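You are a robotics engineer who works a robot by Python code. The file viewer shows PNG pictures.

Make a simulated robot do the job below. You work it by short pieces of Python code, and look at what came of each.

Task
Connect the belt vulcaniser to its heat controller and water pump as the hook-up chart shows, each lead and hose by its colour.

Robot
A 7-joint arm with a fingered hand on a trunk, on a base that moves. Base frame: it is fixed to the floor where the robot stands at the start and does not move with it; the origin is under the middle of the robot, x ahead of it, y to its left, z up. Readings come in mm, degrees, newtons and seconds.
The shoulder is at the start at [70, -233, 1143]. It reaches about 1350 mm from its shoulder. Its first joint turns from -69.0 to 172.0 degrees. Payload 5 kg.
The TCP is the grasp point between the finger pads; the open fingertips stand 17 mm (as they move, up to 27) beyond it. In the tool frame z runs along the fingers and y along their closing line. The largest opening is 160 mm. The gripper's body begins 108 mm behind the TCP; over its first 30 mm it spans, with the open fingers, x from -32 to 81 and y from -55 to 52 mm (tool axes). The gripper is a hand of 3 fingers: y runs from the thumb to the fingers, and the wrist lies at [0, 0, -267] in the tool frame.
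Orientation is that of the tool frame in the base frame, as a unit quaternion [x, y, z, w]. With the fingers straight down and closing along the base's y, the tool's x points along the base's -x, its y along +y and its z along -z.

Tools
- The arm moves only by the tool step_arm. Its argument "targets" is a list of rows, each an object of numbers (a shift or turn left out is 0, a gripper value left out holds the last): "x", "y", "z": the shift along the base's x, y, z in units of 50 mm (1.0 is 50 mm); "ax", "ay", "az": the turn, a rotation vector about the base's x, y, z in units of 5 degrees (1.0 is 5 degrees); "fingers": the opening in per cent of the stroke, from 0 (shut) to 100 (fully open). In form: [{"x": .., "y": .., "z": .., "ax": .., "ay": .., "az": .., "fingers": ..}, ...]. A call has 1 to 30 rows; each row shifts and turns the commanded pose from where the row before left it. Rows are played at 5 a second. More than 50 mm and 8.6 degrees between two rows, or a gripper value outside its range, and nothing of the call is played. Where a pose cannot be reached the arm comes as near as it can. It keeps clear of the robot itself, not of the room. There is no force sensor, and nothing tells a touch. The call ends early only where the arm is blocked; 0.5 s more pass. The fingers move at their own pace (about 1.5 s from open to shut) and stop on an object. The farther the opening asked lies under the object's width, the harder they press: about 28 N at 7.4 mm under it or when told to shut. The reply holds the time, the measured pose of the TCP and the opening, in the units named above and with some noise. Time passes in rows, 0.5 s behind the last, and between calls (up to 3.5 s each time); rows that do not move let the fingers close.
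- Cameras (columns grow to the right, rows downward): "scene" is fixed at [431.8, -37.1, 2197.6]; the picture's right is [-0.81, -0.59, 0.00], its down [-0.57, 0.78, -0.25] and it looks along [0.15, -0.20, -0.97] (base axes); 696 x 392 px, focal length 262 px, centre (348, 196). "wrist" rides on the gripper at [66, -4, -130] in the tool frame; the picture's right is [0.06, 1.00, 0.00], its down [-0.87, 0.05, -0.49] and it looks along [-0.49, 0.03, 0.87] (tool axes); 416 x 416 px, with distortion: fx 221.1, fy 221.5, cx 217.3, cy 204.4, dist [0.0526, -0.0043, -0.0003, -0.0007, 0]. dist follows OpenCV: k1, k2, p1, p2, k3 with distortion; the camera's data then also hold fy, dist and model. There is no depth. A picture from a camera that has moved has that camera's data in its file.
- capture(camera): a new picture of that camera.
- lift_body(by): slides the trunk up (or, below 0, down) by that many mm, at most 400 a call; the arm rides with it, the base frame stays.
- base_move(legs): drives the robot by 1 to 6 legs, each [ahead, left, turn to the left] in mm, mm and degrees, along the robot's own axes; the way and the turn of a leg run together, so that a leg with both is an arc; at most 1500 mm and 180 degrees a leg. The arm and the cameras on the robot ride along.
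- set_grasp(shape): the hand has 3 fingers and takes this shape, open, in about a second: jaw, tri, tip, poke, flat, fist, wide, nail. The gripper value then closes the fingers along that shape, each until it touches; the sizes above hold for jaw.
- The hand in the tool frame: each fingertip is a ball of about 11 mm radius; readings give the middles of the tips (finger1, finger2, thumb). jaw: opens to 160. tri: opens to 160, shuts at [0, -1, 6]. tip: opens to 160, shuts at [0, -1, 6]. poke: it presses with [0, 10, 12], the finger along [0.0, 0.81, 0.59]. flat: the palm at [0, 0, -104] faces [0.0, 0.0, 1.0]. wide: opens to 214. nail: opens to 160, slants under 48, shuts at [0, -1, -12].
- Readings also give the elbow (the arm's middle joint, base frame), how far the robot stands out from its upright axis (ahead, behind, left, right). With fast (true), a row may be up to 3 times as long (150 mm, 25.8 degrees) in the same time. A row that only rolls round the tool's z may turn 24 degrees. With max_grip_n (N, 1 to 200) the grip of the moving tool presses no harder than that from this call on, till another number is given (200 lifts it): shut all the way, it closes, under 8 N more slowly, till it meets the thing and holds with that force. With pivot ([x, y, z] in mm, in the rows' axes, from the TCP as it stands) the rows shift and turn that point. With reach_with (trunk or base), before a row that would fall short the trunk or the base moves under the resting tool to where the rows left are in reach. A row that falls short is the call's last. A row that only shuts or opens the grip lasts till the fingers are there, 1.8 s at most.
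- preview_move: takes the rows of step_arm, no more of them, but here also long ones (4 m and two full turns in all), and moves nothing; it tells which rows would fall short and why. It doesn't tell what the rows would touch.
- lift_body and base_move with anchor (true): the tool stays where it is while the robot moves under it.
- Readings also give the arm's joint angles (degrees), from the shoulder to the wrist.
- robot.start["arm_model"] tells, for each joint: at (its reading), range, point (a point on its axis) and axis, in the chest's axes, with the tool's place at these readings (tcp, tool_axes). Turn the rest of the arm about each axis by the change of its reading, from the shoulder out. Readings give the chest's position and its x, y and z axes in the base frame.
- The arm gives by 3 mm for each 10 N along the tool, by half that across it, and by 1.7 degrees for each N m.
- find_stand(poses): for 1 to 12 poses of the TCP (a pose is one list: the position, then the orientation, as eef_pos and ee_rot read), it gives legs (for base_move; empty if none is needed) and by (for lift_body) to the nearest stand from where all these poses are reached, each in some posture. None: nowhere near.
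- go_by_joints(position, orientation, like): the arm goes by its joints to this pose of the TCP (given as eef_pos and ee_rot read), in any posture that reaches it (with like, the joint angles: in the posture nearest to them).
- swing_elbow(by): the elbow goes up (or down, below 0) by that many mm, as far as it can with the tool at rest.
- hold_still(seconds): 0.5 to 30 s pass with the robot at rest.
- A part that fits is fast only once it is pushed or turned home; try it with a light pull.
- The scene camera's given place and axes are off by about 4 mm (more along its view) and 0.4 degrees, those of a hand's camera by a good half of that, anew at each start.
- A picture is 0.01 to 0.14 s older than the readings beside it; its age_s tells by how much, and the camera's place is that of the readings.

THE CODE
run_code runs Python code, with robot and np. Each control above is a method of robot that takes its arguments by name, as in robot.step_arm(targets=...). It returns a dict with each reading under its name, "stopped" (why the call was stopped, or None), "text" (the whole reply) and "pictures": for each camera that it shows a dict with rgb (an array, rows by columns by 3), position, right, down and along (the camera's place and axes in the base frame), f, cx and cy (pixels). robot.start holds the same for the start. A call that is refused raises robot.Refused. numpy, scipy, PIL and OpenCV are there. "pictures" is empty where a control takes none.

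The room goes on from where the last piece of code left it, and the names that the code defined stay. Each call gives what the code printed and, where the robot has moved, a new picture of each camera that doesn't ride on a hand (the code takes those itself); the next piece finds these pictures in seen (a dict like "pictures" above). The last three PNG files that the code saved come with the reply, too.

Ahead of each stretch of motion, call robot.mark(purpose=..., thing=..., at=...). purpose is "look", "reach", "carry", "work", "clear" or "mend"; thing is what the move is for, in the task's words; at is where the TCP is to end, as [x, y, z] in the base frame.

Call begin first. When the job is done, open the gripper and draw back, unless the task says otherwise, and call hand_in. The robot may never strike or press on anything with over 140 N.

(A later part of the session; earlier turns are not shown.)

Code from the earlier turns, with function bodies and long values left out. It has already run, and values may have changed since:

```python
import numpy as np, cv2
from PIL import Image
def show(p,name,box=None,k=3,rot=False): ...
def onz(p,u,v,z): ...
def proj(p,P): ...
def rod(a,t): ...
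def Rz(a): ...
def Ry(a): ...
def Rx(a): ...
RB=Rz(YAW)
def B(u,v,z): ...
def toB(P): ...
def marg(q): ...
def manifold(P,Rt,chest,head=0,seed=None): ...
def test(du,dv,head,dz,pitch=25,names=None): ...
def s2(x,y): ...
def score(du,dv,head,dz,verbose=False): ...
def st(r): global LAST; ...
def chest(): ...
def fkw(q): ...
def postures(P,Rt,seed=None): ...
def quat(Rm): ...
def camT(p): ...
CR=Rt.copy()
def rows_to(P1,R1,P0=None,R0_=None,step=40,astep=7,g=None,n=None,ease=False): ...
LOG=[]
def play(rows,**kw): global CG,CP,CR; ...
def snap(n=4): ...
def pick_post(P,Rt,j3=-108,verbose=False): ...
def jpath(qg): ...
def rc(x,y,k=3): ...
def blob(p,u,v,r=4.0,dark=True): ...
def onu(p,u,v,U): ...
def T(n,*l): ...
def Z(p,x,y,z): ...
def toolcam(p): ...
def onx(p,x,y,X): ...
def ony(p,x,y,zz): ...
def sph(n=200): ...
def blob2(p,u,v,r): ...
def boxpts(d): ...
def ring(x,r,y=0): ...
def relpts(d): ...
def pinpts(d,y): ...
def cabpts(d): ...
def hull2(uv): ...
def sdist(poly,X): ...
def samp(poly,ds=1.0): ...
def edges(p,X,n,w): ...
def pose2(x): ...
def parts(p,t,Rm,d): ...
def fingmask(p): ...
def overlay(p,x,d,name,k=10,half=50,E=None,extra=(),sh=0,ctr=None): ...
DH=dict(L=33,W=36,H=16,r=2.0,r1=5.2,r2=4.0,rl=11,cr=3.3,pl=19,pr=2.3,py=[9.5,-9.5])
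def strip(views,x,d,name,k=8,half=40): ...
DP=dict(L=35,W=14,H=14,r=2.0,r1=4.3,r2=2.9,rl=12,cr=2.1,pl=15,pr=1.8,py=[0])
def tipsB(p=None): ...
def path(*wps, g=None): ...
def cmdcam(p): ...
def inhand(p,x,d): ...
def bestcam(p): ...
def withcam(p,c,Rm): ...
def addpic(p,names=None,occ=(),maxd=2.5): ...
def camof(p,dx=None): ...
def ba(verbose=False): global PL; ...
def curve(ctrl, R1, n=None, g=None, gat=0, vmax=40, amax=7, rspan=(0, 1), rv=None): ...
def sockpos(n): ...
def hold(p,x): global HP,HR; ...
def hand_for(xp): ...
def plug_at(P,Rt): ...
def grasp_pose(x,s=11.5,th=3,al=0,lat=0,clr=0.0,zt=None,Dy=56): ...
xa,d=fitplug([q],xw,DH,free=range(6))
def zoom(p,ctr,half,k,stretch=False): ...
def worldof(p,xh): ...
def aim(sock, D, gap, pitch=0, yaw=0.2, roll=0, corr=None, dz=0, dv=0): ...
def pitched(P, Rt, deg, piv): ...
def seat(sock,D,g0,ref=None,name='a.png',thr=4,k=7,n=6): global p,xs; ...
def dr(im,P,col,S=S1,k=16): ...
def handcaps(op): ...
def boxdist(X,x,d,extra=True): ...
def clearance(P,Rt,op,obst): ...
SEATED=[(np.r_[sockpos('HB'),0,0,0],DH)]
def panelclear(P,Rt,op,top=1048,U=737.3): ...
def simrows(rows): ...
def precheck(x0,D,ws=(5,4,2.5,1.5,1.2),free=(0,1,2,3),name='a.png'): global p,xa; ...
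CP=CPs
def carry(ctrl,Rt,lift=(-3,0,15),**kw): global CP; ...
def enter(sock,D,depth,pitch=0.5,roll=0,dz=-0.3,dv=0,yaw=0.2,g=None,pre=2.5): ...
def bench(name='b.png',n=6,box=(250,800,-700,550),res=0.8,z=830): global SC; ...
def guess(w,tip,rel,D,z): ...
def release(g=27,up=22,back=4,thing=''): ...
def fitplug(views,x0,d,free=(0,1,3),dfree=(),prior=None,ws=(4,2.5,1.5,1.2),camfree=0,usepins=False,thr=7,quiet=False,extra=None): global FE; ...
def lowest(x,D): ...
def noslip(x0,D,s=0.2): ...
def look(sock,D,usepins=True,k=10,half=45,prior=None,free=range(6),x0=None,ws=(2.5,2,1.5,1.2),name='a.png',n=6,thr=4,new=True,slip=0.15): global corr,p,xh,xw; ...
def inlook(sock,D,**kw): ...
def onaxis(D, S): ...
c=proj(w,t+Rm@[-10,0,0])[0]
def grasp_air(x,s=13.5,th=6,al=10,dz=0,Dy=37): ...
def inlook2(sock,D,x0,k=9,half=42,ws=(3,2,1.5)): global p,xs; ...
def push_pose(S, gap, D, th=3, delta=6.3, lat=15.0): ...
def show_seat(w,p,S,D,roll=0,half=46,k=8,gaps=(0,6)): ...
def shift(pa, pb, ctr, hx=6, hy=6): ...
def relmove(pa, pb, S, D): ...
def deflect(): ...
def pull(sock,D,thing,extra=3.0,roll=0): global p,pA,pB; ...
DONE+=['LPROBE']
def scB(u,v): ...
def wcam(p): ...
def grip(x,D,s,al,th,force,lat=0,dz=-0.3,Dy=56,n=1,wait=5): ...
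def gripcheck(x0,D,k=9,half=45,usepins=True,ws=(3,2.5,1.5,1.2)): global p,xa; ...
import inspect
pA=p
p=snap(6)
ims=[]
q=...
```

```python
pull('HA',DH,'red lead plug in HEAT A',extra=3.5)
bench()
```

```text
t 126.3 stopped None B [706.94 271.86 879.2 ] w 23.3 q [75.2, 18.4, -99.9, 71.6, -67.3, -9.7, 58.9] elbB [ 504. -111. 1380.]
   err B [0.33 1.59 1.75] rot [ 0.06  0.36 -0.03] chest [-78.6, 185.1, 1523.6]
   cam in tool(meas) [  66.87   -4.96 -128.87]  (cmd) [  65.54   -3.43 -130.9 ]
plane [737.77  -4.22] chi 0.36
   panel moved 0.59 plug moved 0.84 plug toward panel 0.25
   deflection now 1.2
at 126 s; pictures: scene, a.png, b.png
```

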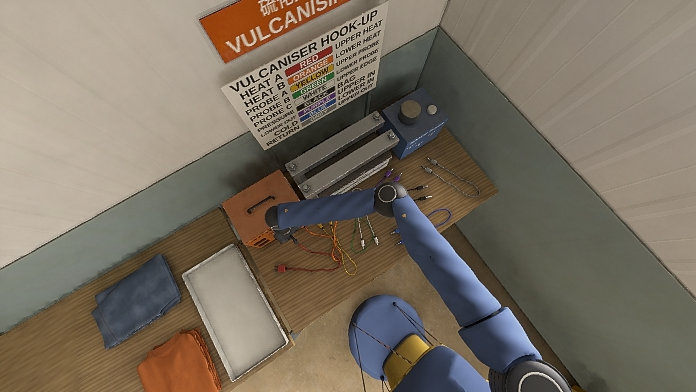

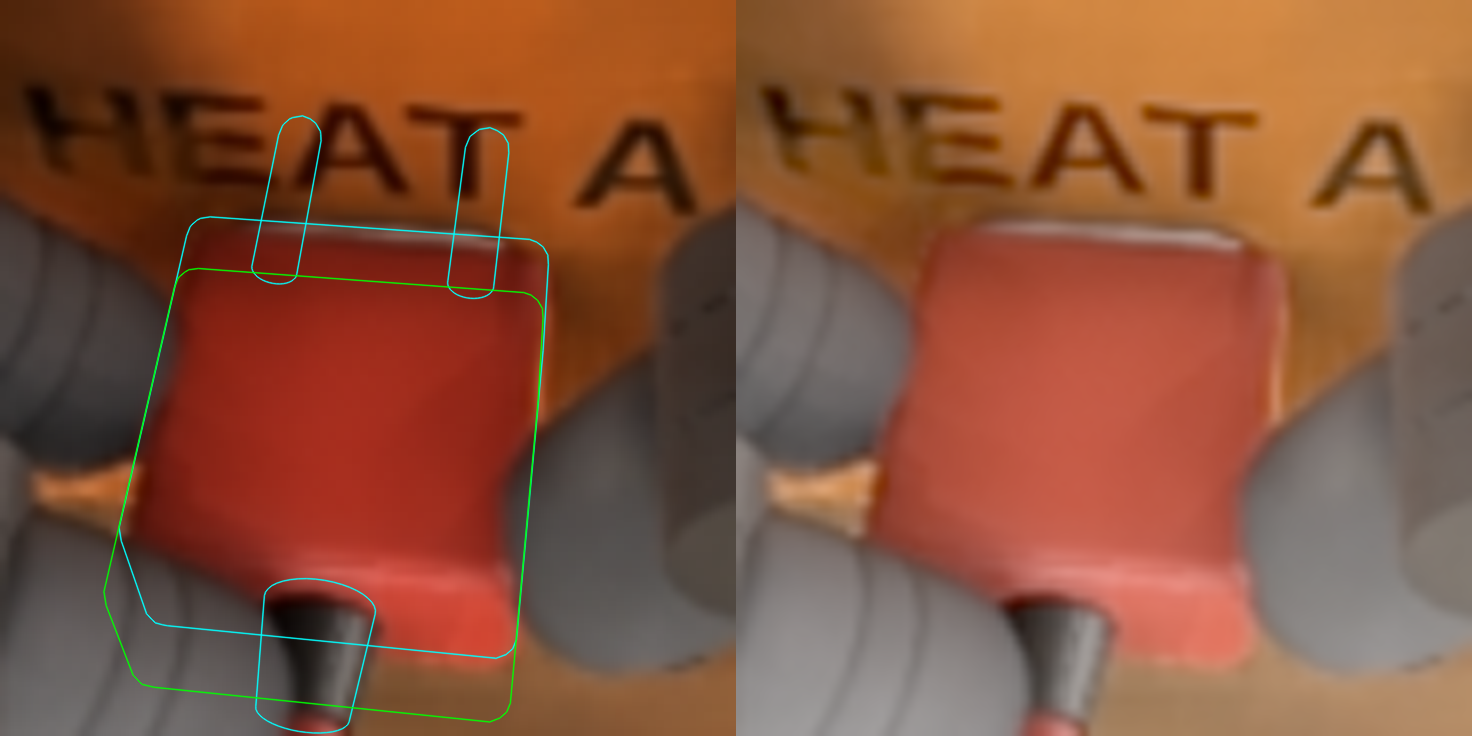

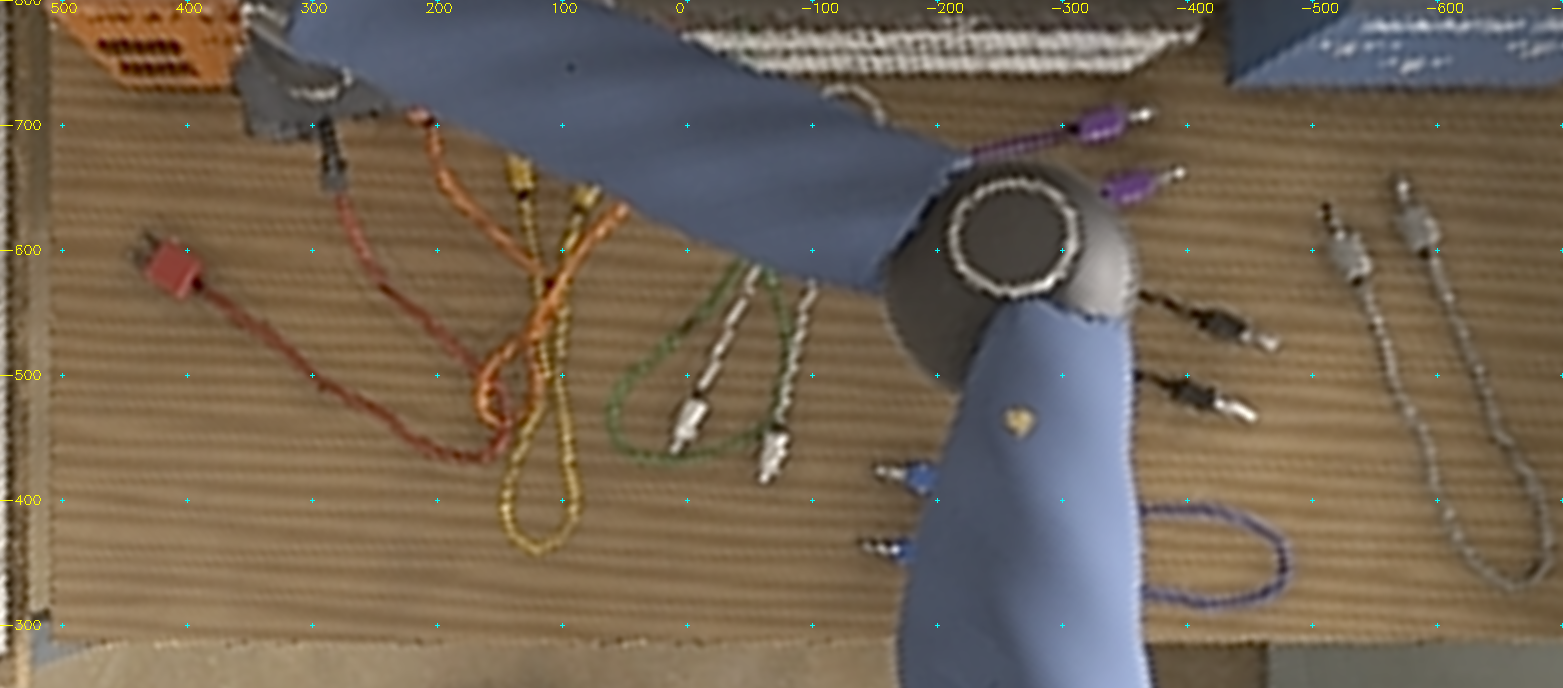

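```python
DONE+=['HA1','HA2'];SEATED.append((np.r_[sockpos('HA'),0,0,0],DH))
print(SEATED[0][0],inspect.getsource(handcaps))
xy1=np.array([674,127,828.6,5,0,0.])
Pg,Rg=grasp_pose(xy1,s=13.3,al=10,th=1,clr=-1.8,Dy=33)
print(toB(Pg),clearance(Pg,Rg,24,SEATED),panelclear(Pg,Rg,24))
Pp=Pg+B(-8,0,42);print(clearance(Pp,Rg,24,SEATED))
```

```text
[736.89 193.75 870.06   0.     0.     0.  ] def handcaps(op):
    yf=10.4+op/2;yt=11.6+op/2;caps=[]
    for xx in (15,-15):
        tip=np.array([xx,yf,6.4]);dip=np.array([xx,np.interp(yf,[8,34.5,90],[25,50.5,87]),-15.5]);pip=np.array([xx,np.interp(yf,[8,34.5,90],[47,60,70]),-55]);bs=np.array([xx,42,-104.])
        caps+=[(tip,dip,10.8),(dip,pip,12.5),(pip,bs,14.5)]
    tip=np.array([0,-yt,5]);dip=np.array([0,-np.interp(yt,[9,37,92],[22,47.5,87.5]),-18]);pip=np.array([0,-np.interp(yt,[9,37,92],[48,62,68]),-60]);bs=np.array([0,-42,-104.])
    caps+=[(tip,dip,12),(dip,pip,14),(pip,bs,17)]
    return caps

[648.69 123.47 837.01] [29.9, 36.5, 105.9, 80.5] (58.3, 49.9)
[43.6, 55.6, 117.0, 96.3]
at 126 s; pictures: none, as the robot has not moved
```

```python
def release_rows(g,up=22,back=4):
    e=toB(np.array(LAST['eef_pos'])-CP)[0];d0=B(max(0,e),0,0)
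    return [dict(x=d0[0]/50,y=d0[1]/50,fingers=g),{}],CP+d0
def leave(g,thing,up=20,back=4):
    robot.mark(purpose='clear',thing=thing,at=(CP+B(-back,0,up)).tolist())
    return play([dict(fingers=g),{}]+rows_to(CP+B(-back,0,up),CR,n=2))
r=leave(27,'red lead plug in HEAT A')
Pp=Pg+B(-6,0,48)
robot.mark(purpose='reach',thing='yellow lead plug',at=Pg.tolist())
r=play(curve([CP+B(-15,-10,30),Pp+B(0,20,45),Pp],Rg,g=15,gat=1))
p=snap();show(p,'a.png',rot=True)
```

```text
t 128.2 stopped None B [703.12 271.48 898.5 ] w 42.6 q [76.1, 19.2, -99.2, 74.1, -68.6, -10.1, 60.4] elbB [ 507. -119. 1390.]
   err B [0.52 1.22 1.05] rot [ 0.11  0.14 -0.03] chest [-78.7, 185.1, 1523.6]
t 130.0 stopped None B [642.52 123.51 885.3 ] w 23.6 q [76.5, 32.2, -102.9, 88.9, -69.3, -12.0, 51.7] elbB [ 484. -241. 1401.]
   err B [-0.18  0.04  0.29] rot [ 0.02  0.31 -0.04] chest [-79.8, 183.0, 1524.2]
   cam in tool(meas) [  66.79   -3.16 -129.91]  (cmd) [  66.28   -3.23 -130.54]
at 130 s; pictures: scene, a.png
```

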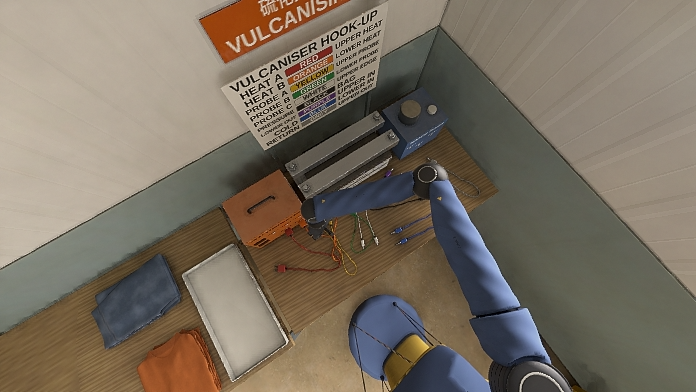

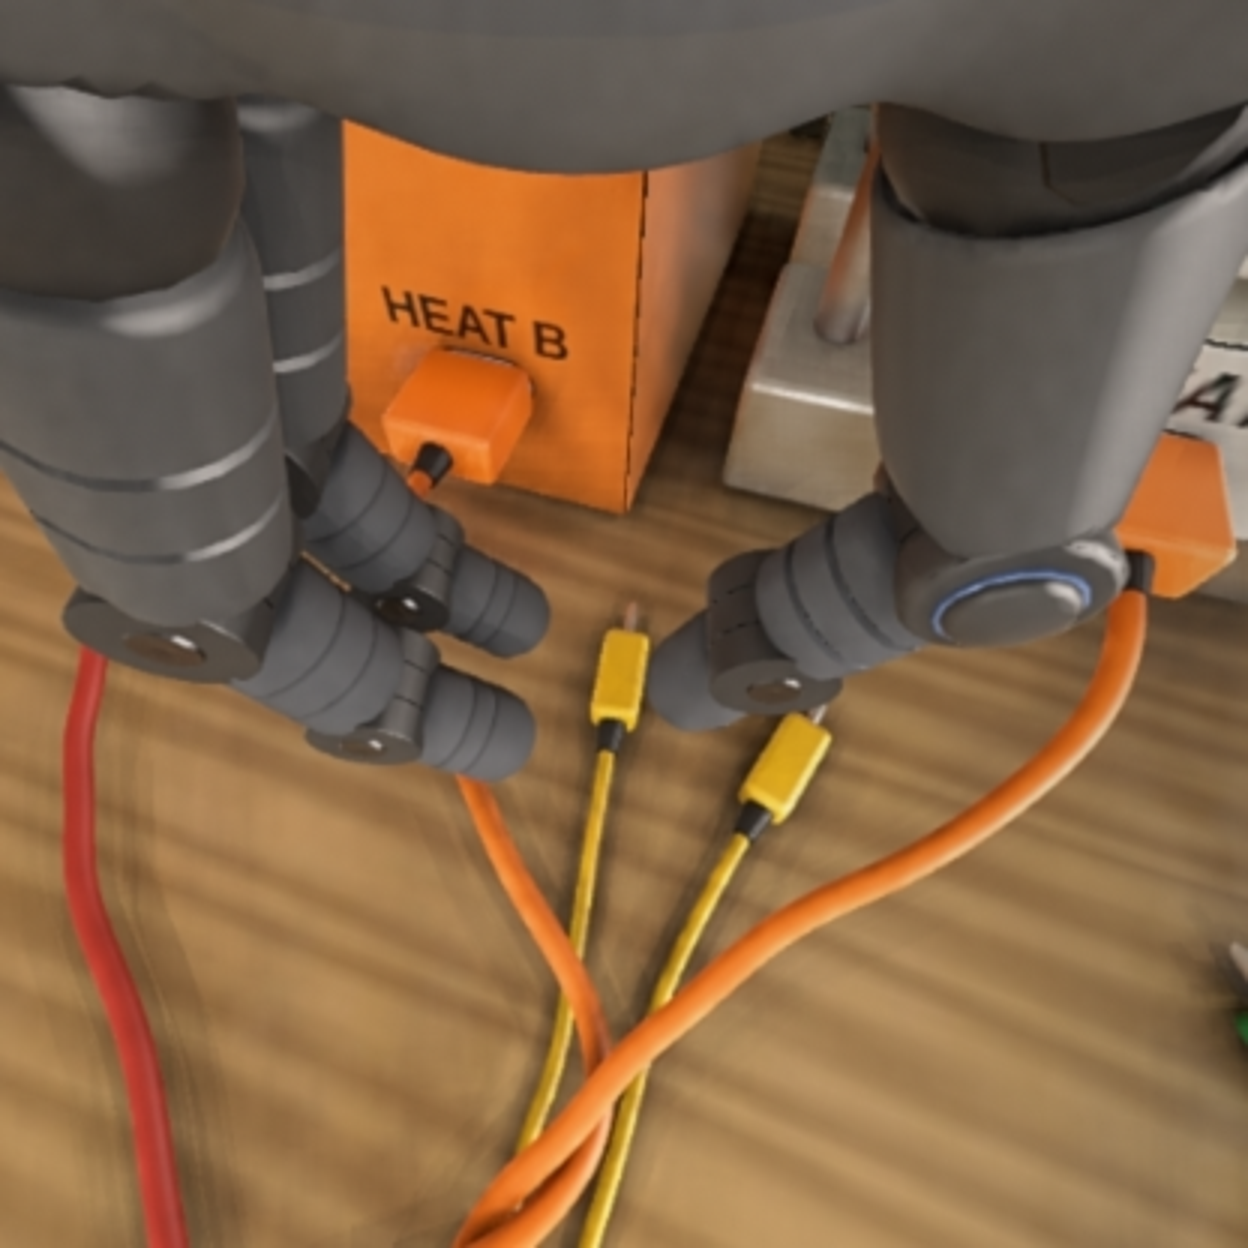

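```python
addpic(p,[]);w=wcam(p)
g1=guess(w,(632,602),(606,750),DP,828.6);g2=guess(w,(824,697),(742,836),DP,828.6);print(g1,g2)
xy1,d=fitplug([w],g1,DP,free=(0,1,3),ws=(4,2.5,1.5,1.2));a=overlay(w,xy1,DP,None,8,45,FE[0][0])
xy2,d=fitplug([w],g2,DP,free=(0,1,3),ws=(4,2.5,1.5,1.2));b=overlay(w,xy2,DP,None,8,45,FE[0][0])
Image.fromarray(np.hstack([a,b])).save('a.png')
for pt in ((470,780),(520,885),(580,985),(335,575)):
    print(pt,[toB(onz(w,*rc(*pt),z)).round(0).tolist() for z in (826,840,860)])
```

```text
   len 52.6
   len 51.3
[682.97 126.42 828.6    8.53   0.     0.  ] [669.68  66.54 828.6  -16.94   0.     0.  ]
fit [682.08 125.43 828.6    7.91   0.     0.  ] {} rms 0.21 n 112 sd [0.16 0.14 0.42]
fit [670.09  65.95 828.6  -16.94   0.     0.  ] {} rms 0.21 n 129 sd [0.14 0.11 0.34]
(470, 780) [[624.0, 156.0, 826.0], [621.0, 152.0, 840.0], [616.0, 146.0, 860.0]]
(520, 885) [[602.0, 131.0, 826.0], [600.0, 129.0, 840.0], [598.0, 126.0, 860.0]]
(580, 985) [[585.0, 108.0, 826.0], [585.0, 108.0, 840.0], [584.0, 107.0, 860.0]]
(335, 575) [[676.0, 229.0, 826.0], [669.0, 220.0, 840.0], [658.0, 206.0, 860.0]]
at 130 s; pictures: a.png
```

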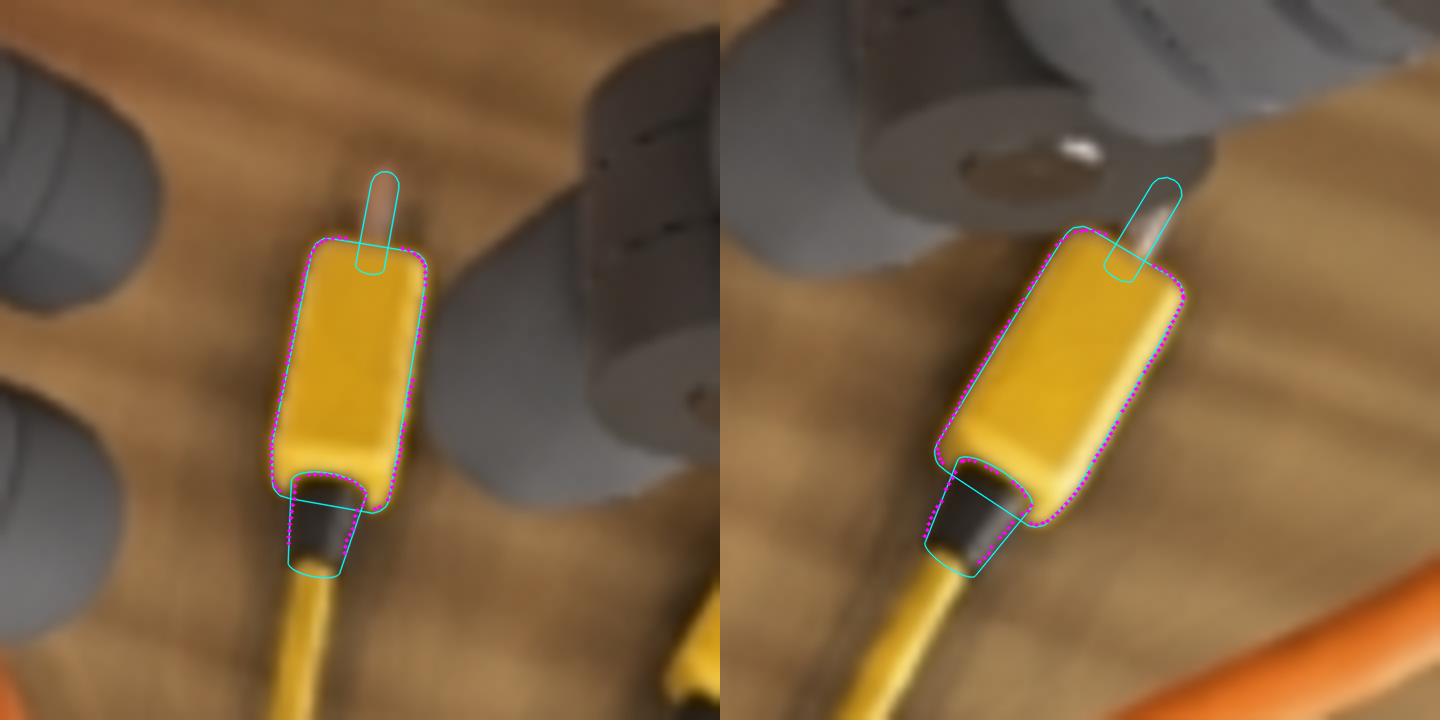

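```python
Pg,Rg=grasp_pose(xy1,s=13.3,al=10,th=1,clr=-1.8,Dy=33)
robot.mark(purpose='reach',thing='yellow lead plug',at=Pg.tolist())
r=play(curve([Pg+B(0,0,25),Pg+B(0,0,0.5)],Rg,vmax=16,rspan=(0,.6)))
precheck(xy1,DP)
```

```text
t 131.3 stopped None B [656.03 121.16 839.6 ] w 24.1 q [74.7, 30.6, -105.1, 83.7, -65.1, -11.7, 45.4] elbB [ 486. -231. 1382.]
   err B [-0.96  0.54  2.09] rot [0.02 0.2  0.02] chest [-79.9, 184.7, 1523.0]
   cam in tool(meas) [  66.5    -3.83 -129.24]  (cmd) [  66.8    -3.24 -131.55]
fit [682.65 124.93 827.16   8.19   0.     0.  ] {} rms 0.19 n 145 sd [0.35 0.14 0.62 0.28]
   tips in plug frame [[-44.1, 18.8, 4.2], [-14.4, 23.8, 5.1], [-22.2, -23.7, 5.0]]
at 131 s; pictures: scene, a.png
```

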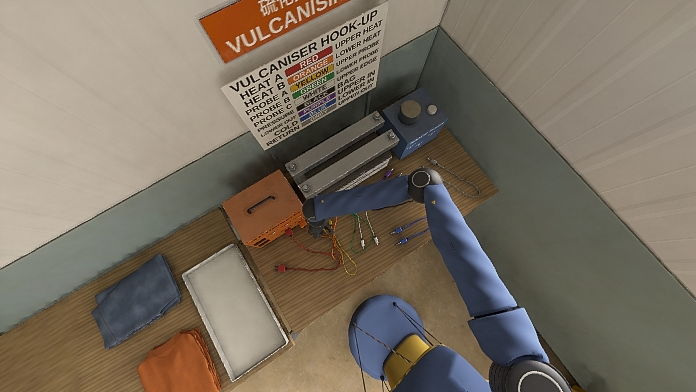

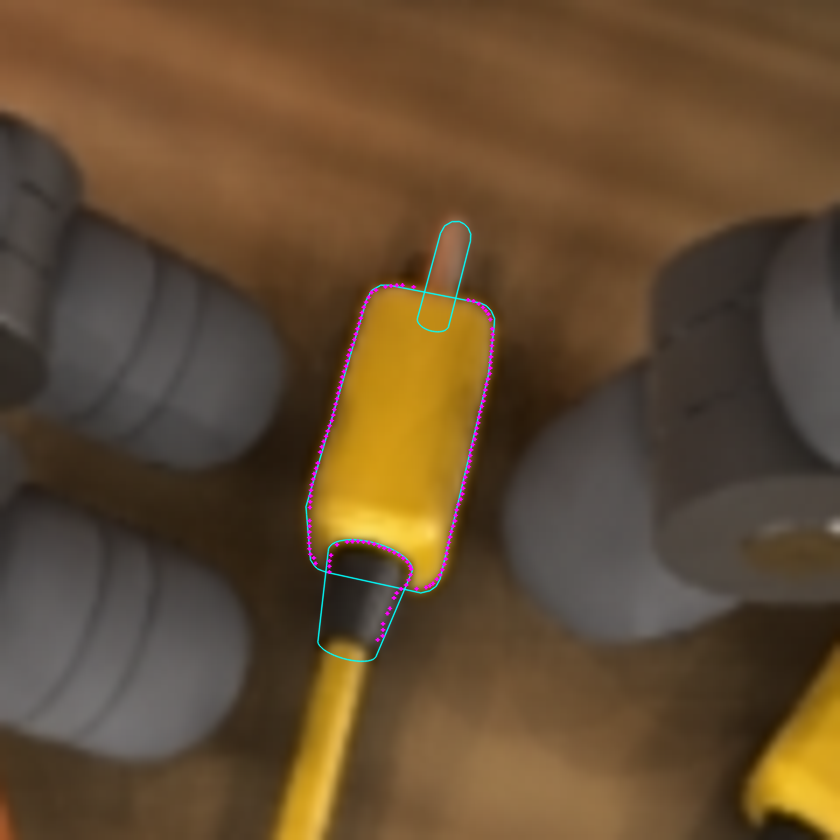

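```python
grip(xa,DP,s=13.3,al=10,th=1,force=10,dz=-0.6,Dy=33)
gripcheck(xa,DP)
```

```text
adjust [ 0.59 -0.62 -0.6 ] 0.3
t 132.8 stopped None B [657.64 121.98 839.9 ] w 6.9 q [74.7, 30.5, -105.1, 83.5, -65.2, -11.5, 45.2] elbB [ 486. -231. 1382.]
   err B [0.07 1.99 2.99] rot [ 0.13  0.23 -0.25] chest [-80.2, 184.7, 1522.8]
[[14.9, 12.4, 6.3], [-14.9, 14.6, 6.5], [-0.5, -15.6, 4.8]]
   cam in tool(meas) [  68.14   -5.06 -128.57]  (cmd) [  67.01   -3.33 -131.75]
fit [682.25 125.61 827.43  10.49   1.54  -4.23] {} rms 0.18 n 120 sd [0.21 0.11 0.42 0.33 0.8  1.26]
   tips in plug frame [[-41.5, 8.9, 4.7], [-12.3, 15.1, 4.7], [-22.5, -16.8, 4.1]]
at 134 s; pictures: scene, a.png
```

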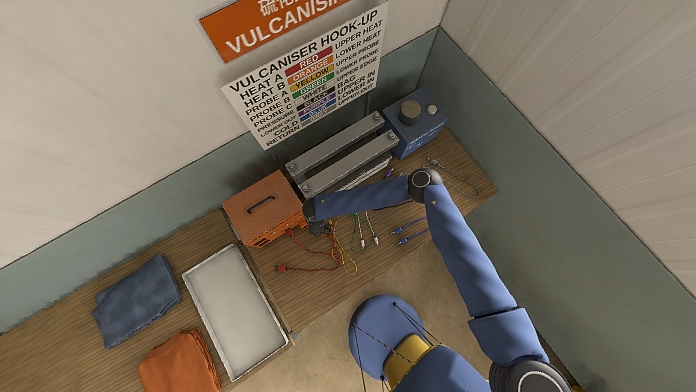

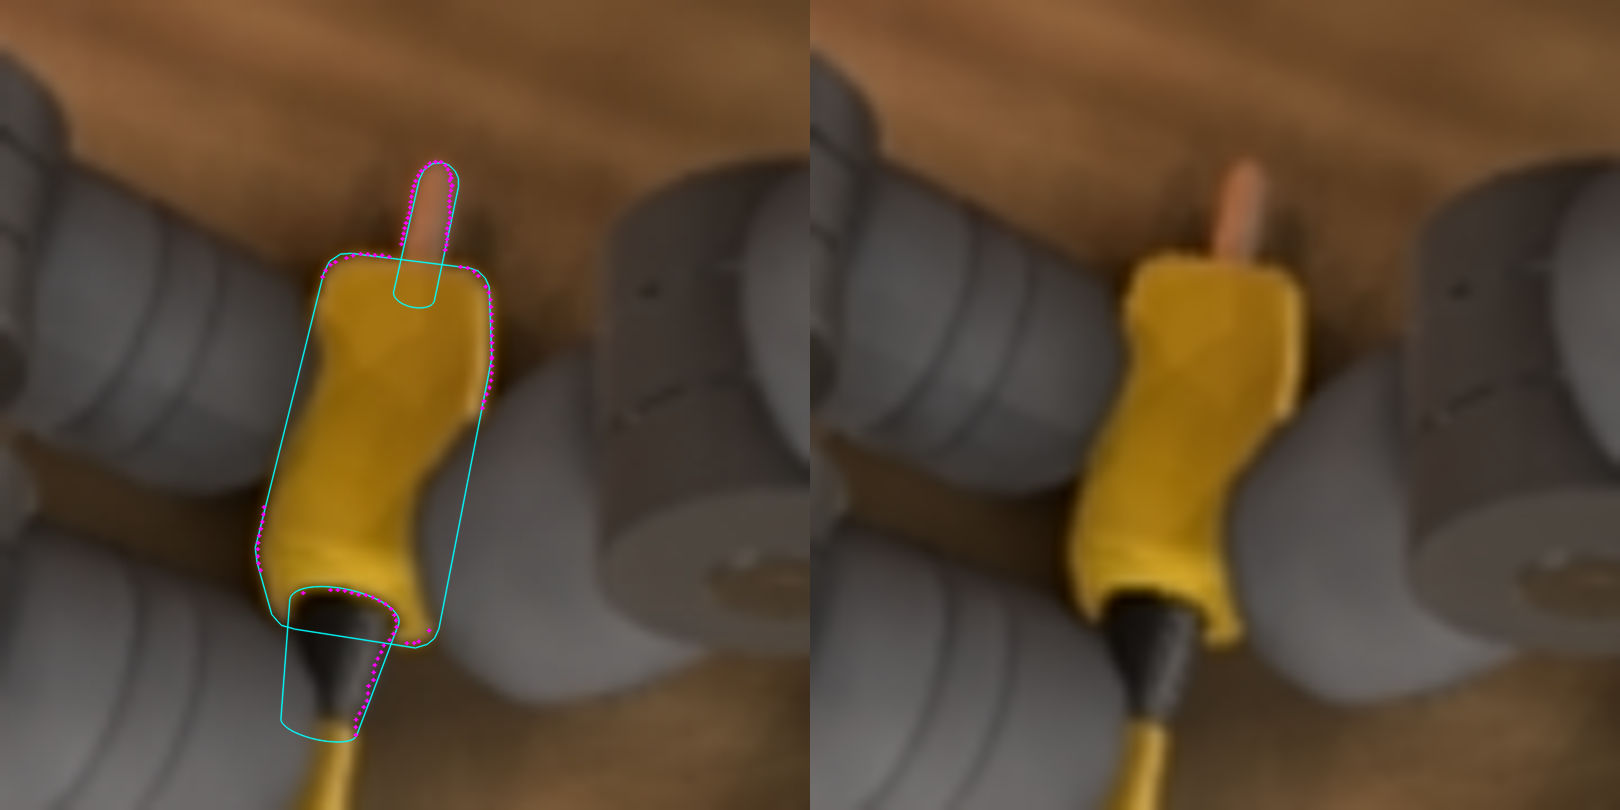

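```python
Pt,Rt=aim('PA',DP,8,pitch=0.5)
print(toB(Pt),clearance(Pt,Rt,10,SEATED),panelclear(Pt,Rt,10))
rw=carry([CP+B(-10,5,105),Pt+B(-45,-40,5),Pt+B(-20,0,0),Pt],Rt,vmax=28)
print(len(rw))
robot.mark(purpose='carry',thing='yellow lead plug to PROBE A',at=Pt.tolist())
r=play(rw)
look('PA',DP)
```

```text
[689.68 327.02 949.45] [107.7, 242.6, 317.5, 56.4] (23.4, 99)
15
t 137.2 stopped None B [689.43 328.64 948.2 ] w 5.9 q [79.3, 15.0, -98.0, 73.1, -72.5, -5.6, 60.1] elbB [ 515.  -76. 1416.]
   err B [-0.25  1.62 -1.25] rot [ 0.31 -0.09  0.22] chest [-78.6, 186.1, 1521.9]
   cam in tool(meas) [  66.2    -4.62 -131.33]  (cmd) [  66.49   -4.02 -129.79]
fit [714.69 328.28 940.38  -5.4   -1.04  16.07] {} rms 0.1 n 30 sd [0.58 0.27 1.05 1.93 6.35 7.18]
   tips in plug frame [[-40.5, 0.0, 5.1], [-13.8, 14.9, -0.6], [-22.1, -13.4, 8.0]]
   moved in hand [-0.09 -0.61  0.76 -5.6  -1.54 16.07] tip [-0.15 -1.93  0.4 ]
   holes seen [] [0. 0. 0. 0. 0. 0.]
   world plug [714.84 329.53 939.67  -5.14  -0.97  16.35] tip-sock [-7.99 -0.62 -0.29] face-sock [-21.54   0.6   -0.06]
at 137 s; pictures: scene, a.png
```

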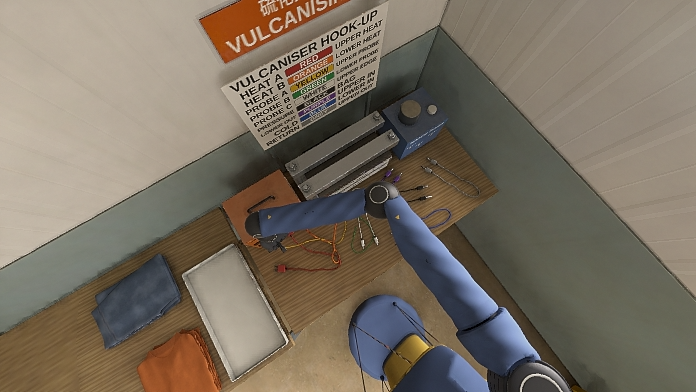

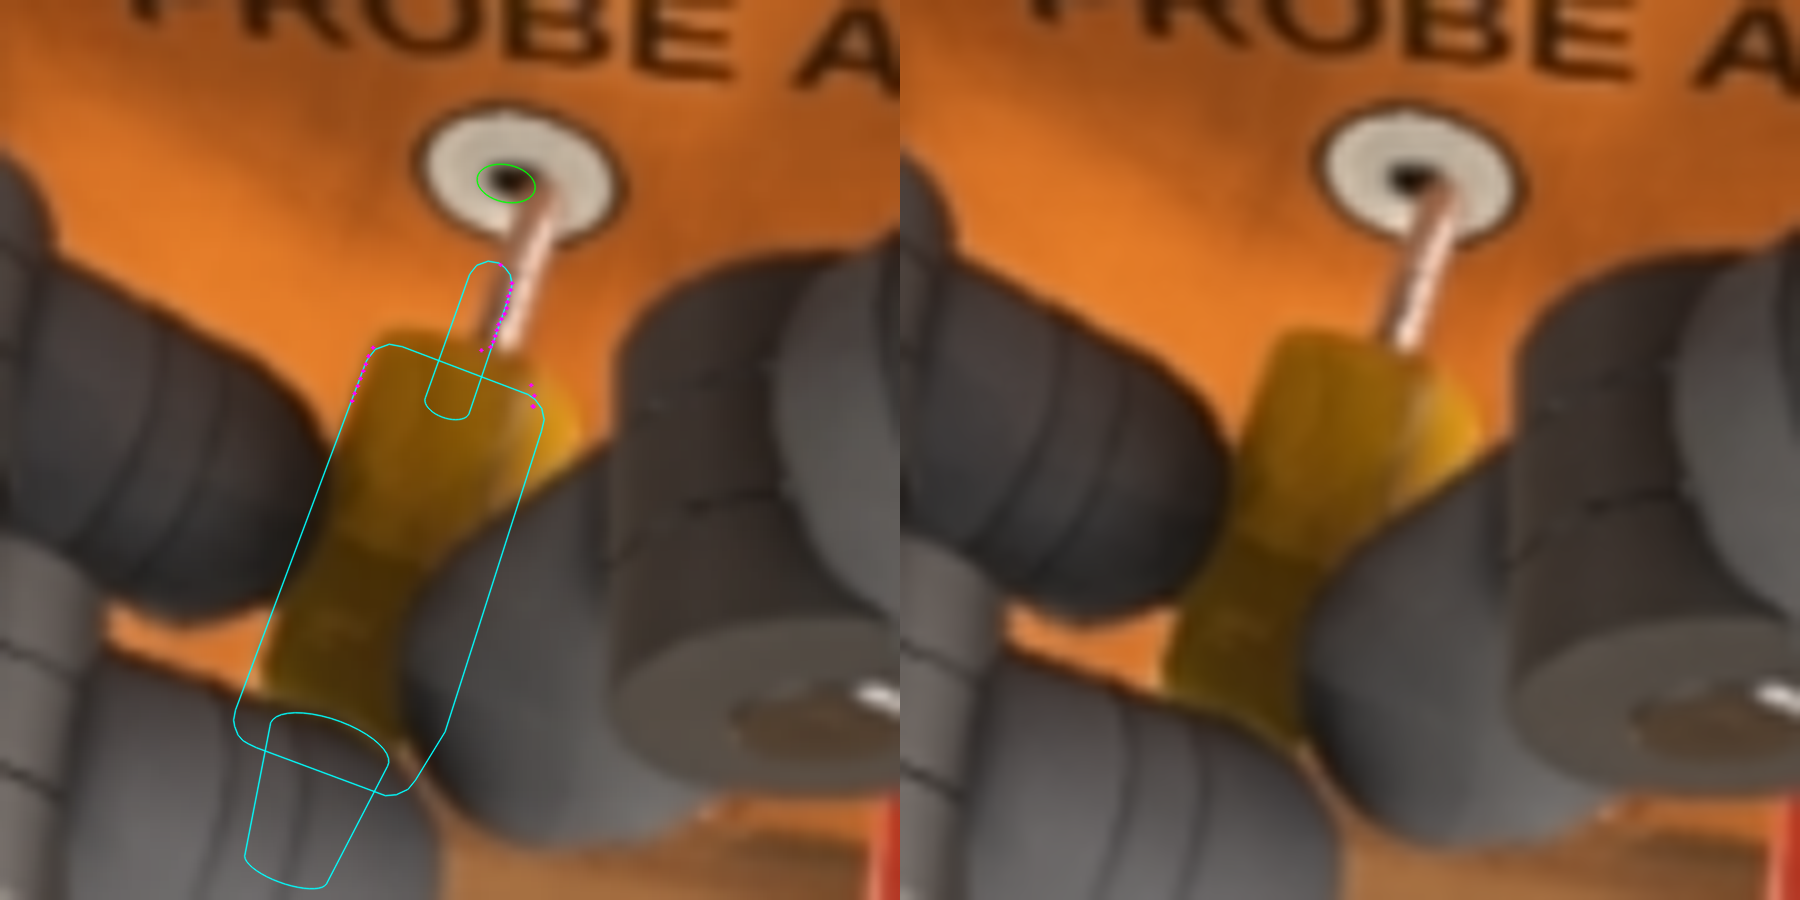

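```python
show(p,'c.png',rot=True)
print(p['r']['fingertips'])
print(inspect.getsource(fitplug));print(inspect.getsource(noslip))
q=cmdcam(p);xp=plug_at(p['cp'],p['cr'])
res=[]
for pit in (15,25,35,45):
  for rol in (-25,-10,10):
    t0,R0_=pose2(xp);piv=t0+R0_@[-17,0,2]
    Rm=RB@Rz(-3)@Ry(-pit)@Rx(rol);x0=np.r_[toB(piv-Rm@[-17,0,2]),-3,pit,rol]
    try:
        x,d=fitplug([q],x0,DP,free=range(6),ws=(5,4,2.5,1.5,1.2),thr=4,quiet=True,extra=noslip(xp,DP,0.6))
        res.append((sum(e[2].sum() for e in FE[0][0]),x,FE[0][0]))
    except Exception as e: print(e)
res.sort(key=lambda a:-a[0])
for a in res: print(round(a[0],1),a[1])
c=proj(q,pose2(xp)[0]+pose2(xp)[1]@[-3,0,0])[0]
Image.fromarray(np.hstack([overlay(q,a[1],DP,None,7,42,a[2],ctr=c) for a in res[:3]])).save('a.png')
```

```text
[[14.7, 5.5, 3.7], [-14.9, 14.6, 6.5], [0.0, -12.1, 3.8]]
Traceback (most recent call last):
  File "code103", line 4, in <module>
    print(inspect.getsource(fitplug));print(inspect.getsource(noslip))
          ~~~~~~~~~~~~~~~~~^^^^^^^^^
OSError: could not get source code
at 137 s; pictures: c.png
```

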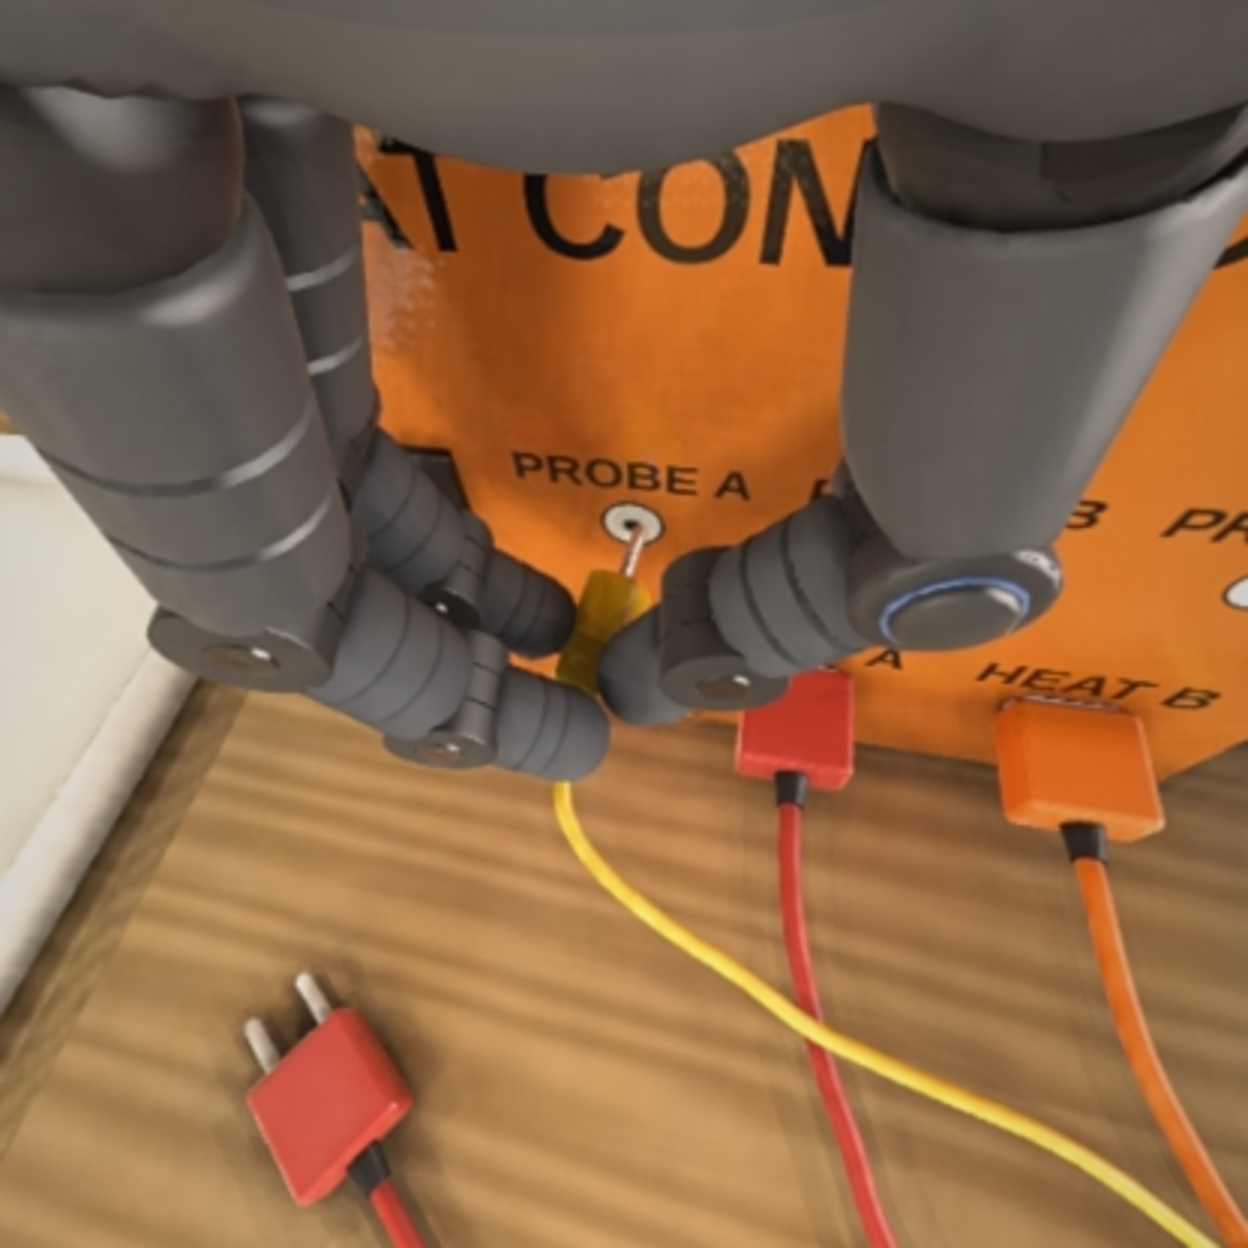

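```python
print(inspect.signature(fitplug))
q=cmdcam(p);xp=plug_at(p['cp'],p['cr'])
res=[]
for pit in (15,25,35,45):
  for rol in (-25,-10,10):
    t0,R0_=pose2(xp);piv=t0+R0_@[-17,0,2]
    Rm=RB@Rz(-3)@Ry(-pit)@Rx(rol);x0=np.r_[toB(piv-Rm@[-17,0,2]),-3,pit,rol]
    try:
        x,d=fitplug([q],x0,DP,free=range(6),ws=(5,4,2.5,1.5,1.2),thr=4,quiet=True,extra=noslip(xp,DP,0.6))
        res.append((sum(e[2].sum() for e in FE[0][0]),x,FE[0][0]))
    except Exception as e: print(e)
res.sort(key=lambda a:-a[0])
for a in res: print(round(a[0],1),a[1])
c=proj(q,pose2(xp)[0]+pose2(xp)[1]@[-3,0,0])[0]
Image.fromarray(np.hstack([overlay(q,a[1],DP,None,7,42,a[2],ctr=c) for a in res[:3]])).save('a.png')
```

```text
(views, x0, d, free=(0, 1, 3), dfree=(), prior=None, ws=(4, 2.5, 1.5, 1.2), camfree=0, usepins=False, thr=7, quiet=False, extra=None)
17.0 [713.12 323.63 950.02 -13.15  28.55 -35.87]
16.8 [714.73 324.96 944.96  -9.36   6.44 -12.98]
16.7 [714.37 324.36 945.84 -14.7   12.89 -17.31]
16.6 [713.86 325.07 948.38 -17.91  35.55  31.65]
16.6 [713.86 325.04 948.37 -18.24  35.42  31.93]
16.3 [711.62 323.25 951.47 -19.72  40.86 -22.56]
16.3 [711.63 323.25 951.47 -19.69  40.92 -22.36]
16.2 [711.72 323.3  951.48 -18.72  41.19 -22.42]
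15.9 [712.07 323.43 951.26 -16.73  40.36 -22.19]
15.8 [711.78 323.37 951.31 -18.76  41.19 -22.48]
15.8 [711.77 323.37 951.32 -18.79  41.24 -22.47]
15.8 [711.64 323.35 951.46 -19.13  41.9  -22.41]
at 137 s; pictures: a.png
```

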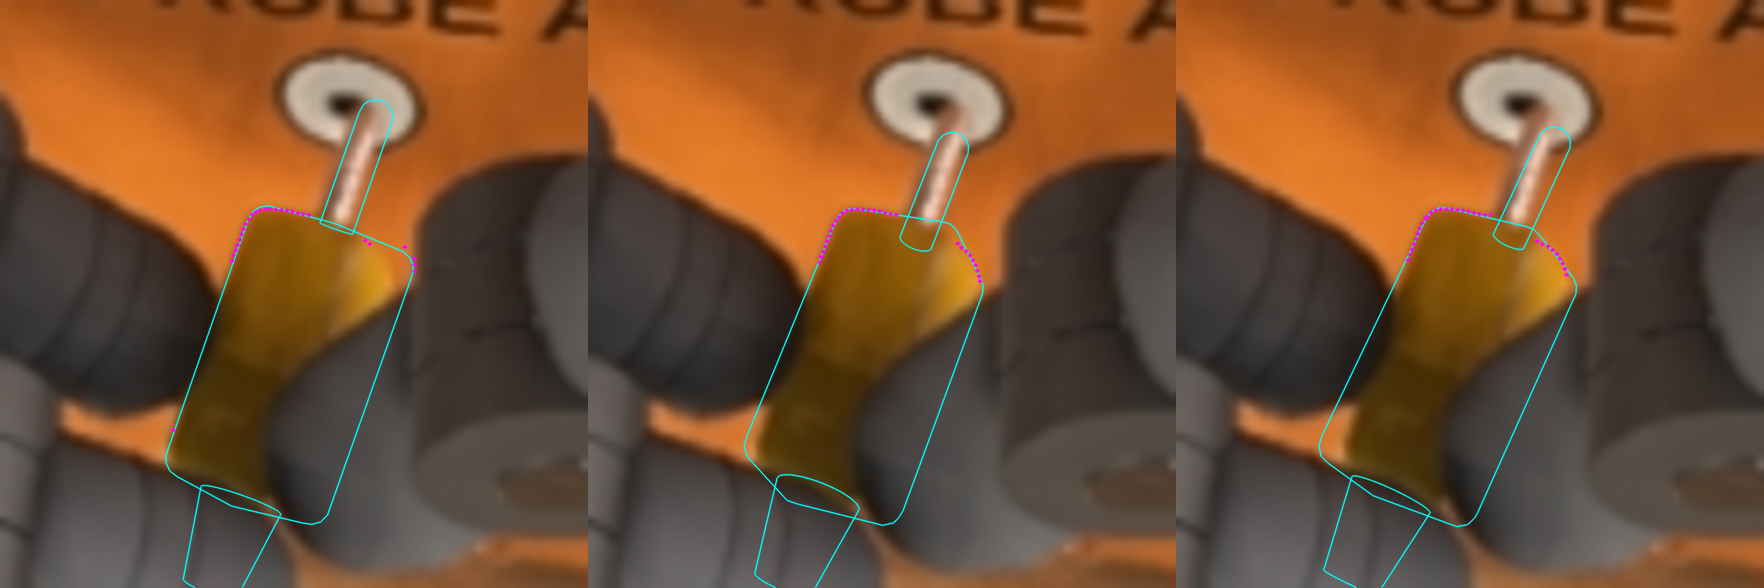

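```python
p=snap(12)
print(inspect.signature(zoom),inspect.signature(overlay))
f=p['f32'][::-1,::-1]
x0_,y0_,x1_,y1_=170,160,235,275
crop=f[y0_:y1_,x0_:x1_];K=12
def up(a): return cv2.resize(a.astype(np.float32),None,fx=K,fy=K,interpolation=cv2.INTER_CUBIC)
a=up(255*(crop/255)**0.6).clip(0,255).astype(np.uint8)
ratio=crop[...,1]/(crop[...,0]+1);b=up(((ratio-0.4)/0.5*255)).clip(0,255).astype(np.uint8);b=np.dstack([b]*3)
im=np.hstack([a,b]).copy()
for x in range(x0_,x1_,10): cv2.putText(im,str(x),((x-x0_)*K,12),0,0.4,(255,255,255),1)
for y in range(y0_,y1_,10): cv2.putText(im,str(y),(0,(y-y0_)*K+10),0,0.4,(255,255,255),1)
Image.fromarray(im).save('a.png')
```

```text
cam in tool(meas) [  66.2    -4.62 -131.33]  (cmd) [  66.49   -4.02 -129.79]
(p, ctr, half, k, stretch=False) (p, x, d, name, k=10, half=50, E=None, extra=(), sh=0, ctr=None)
at 137 s; pictures: a.png
```

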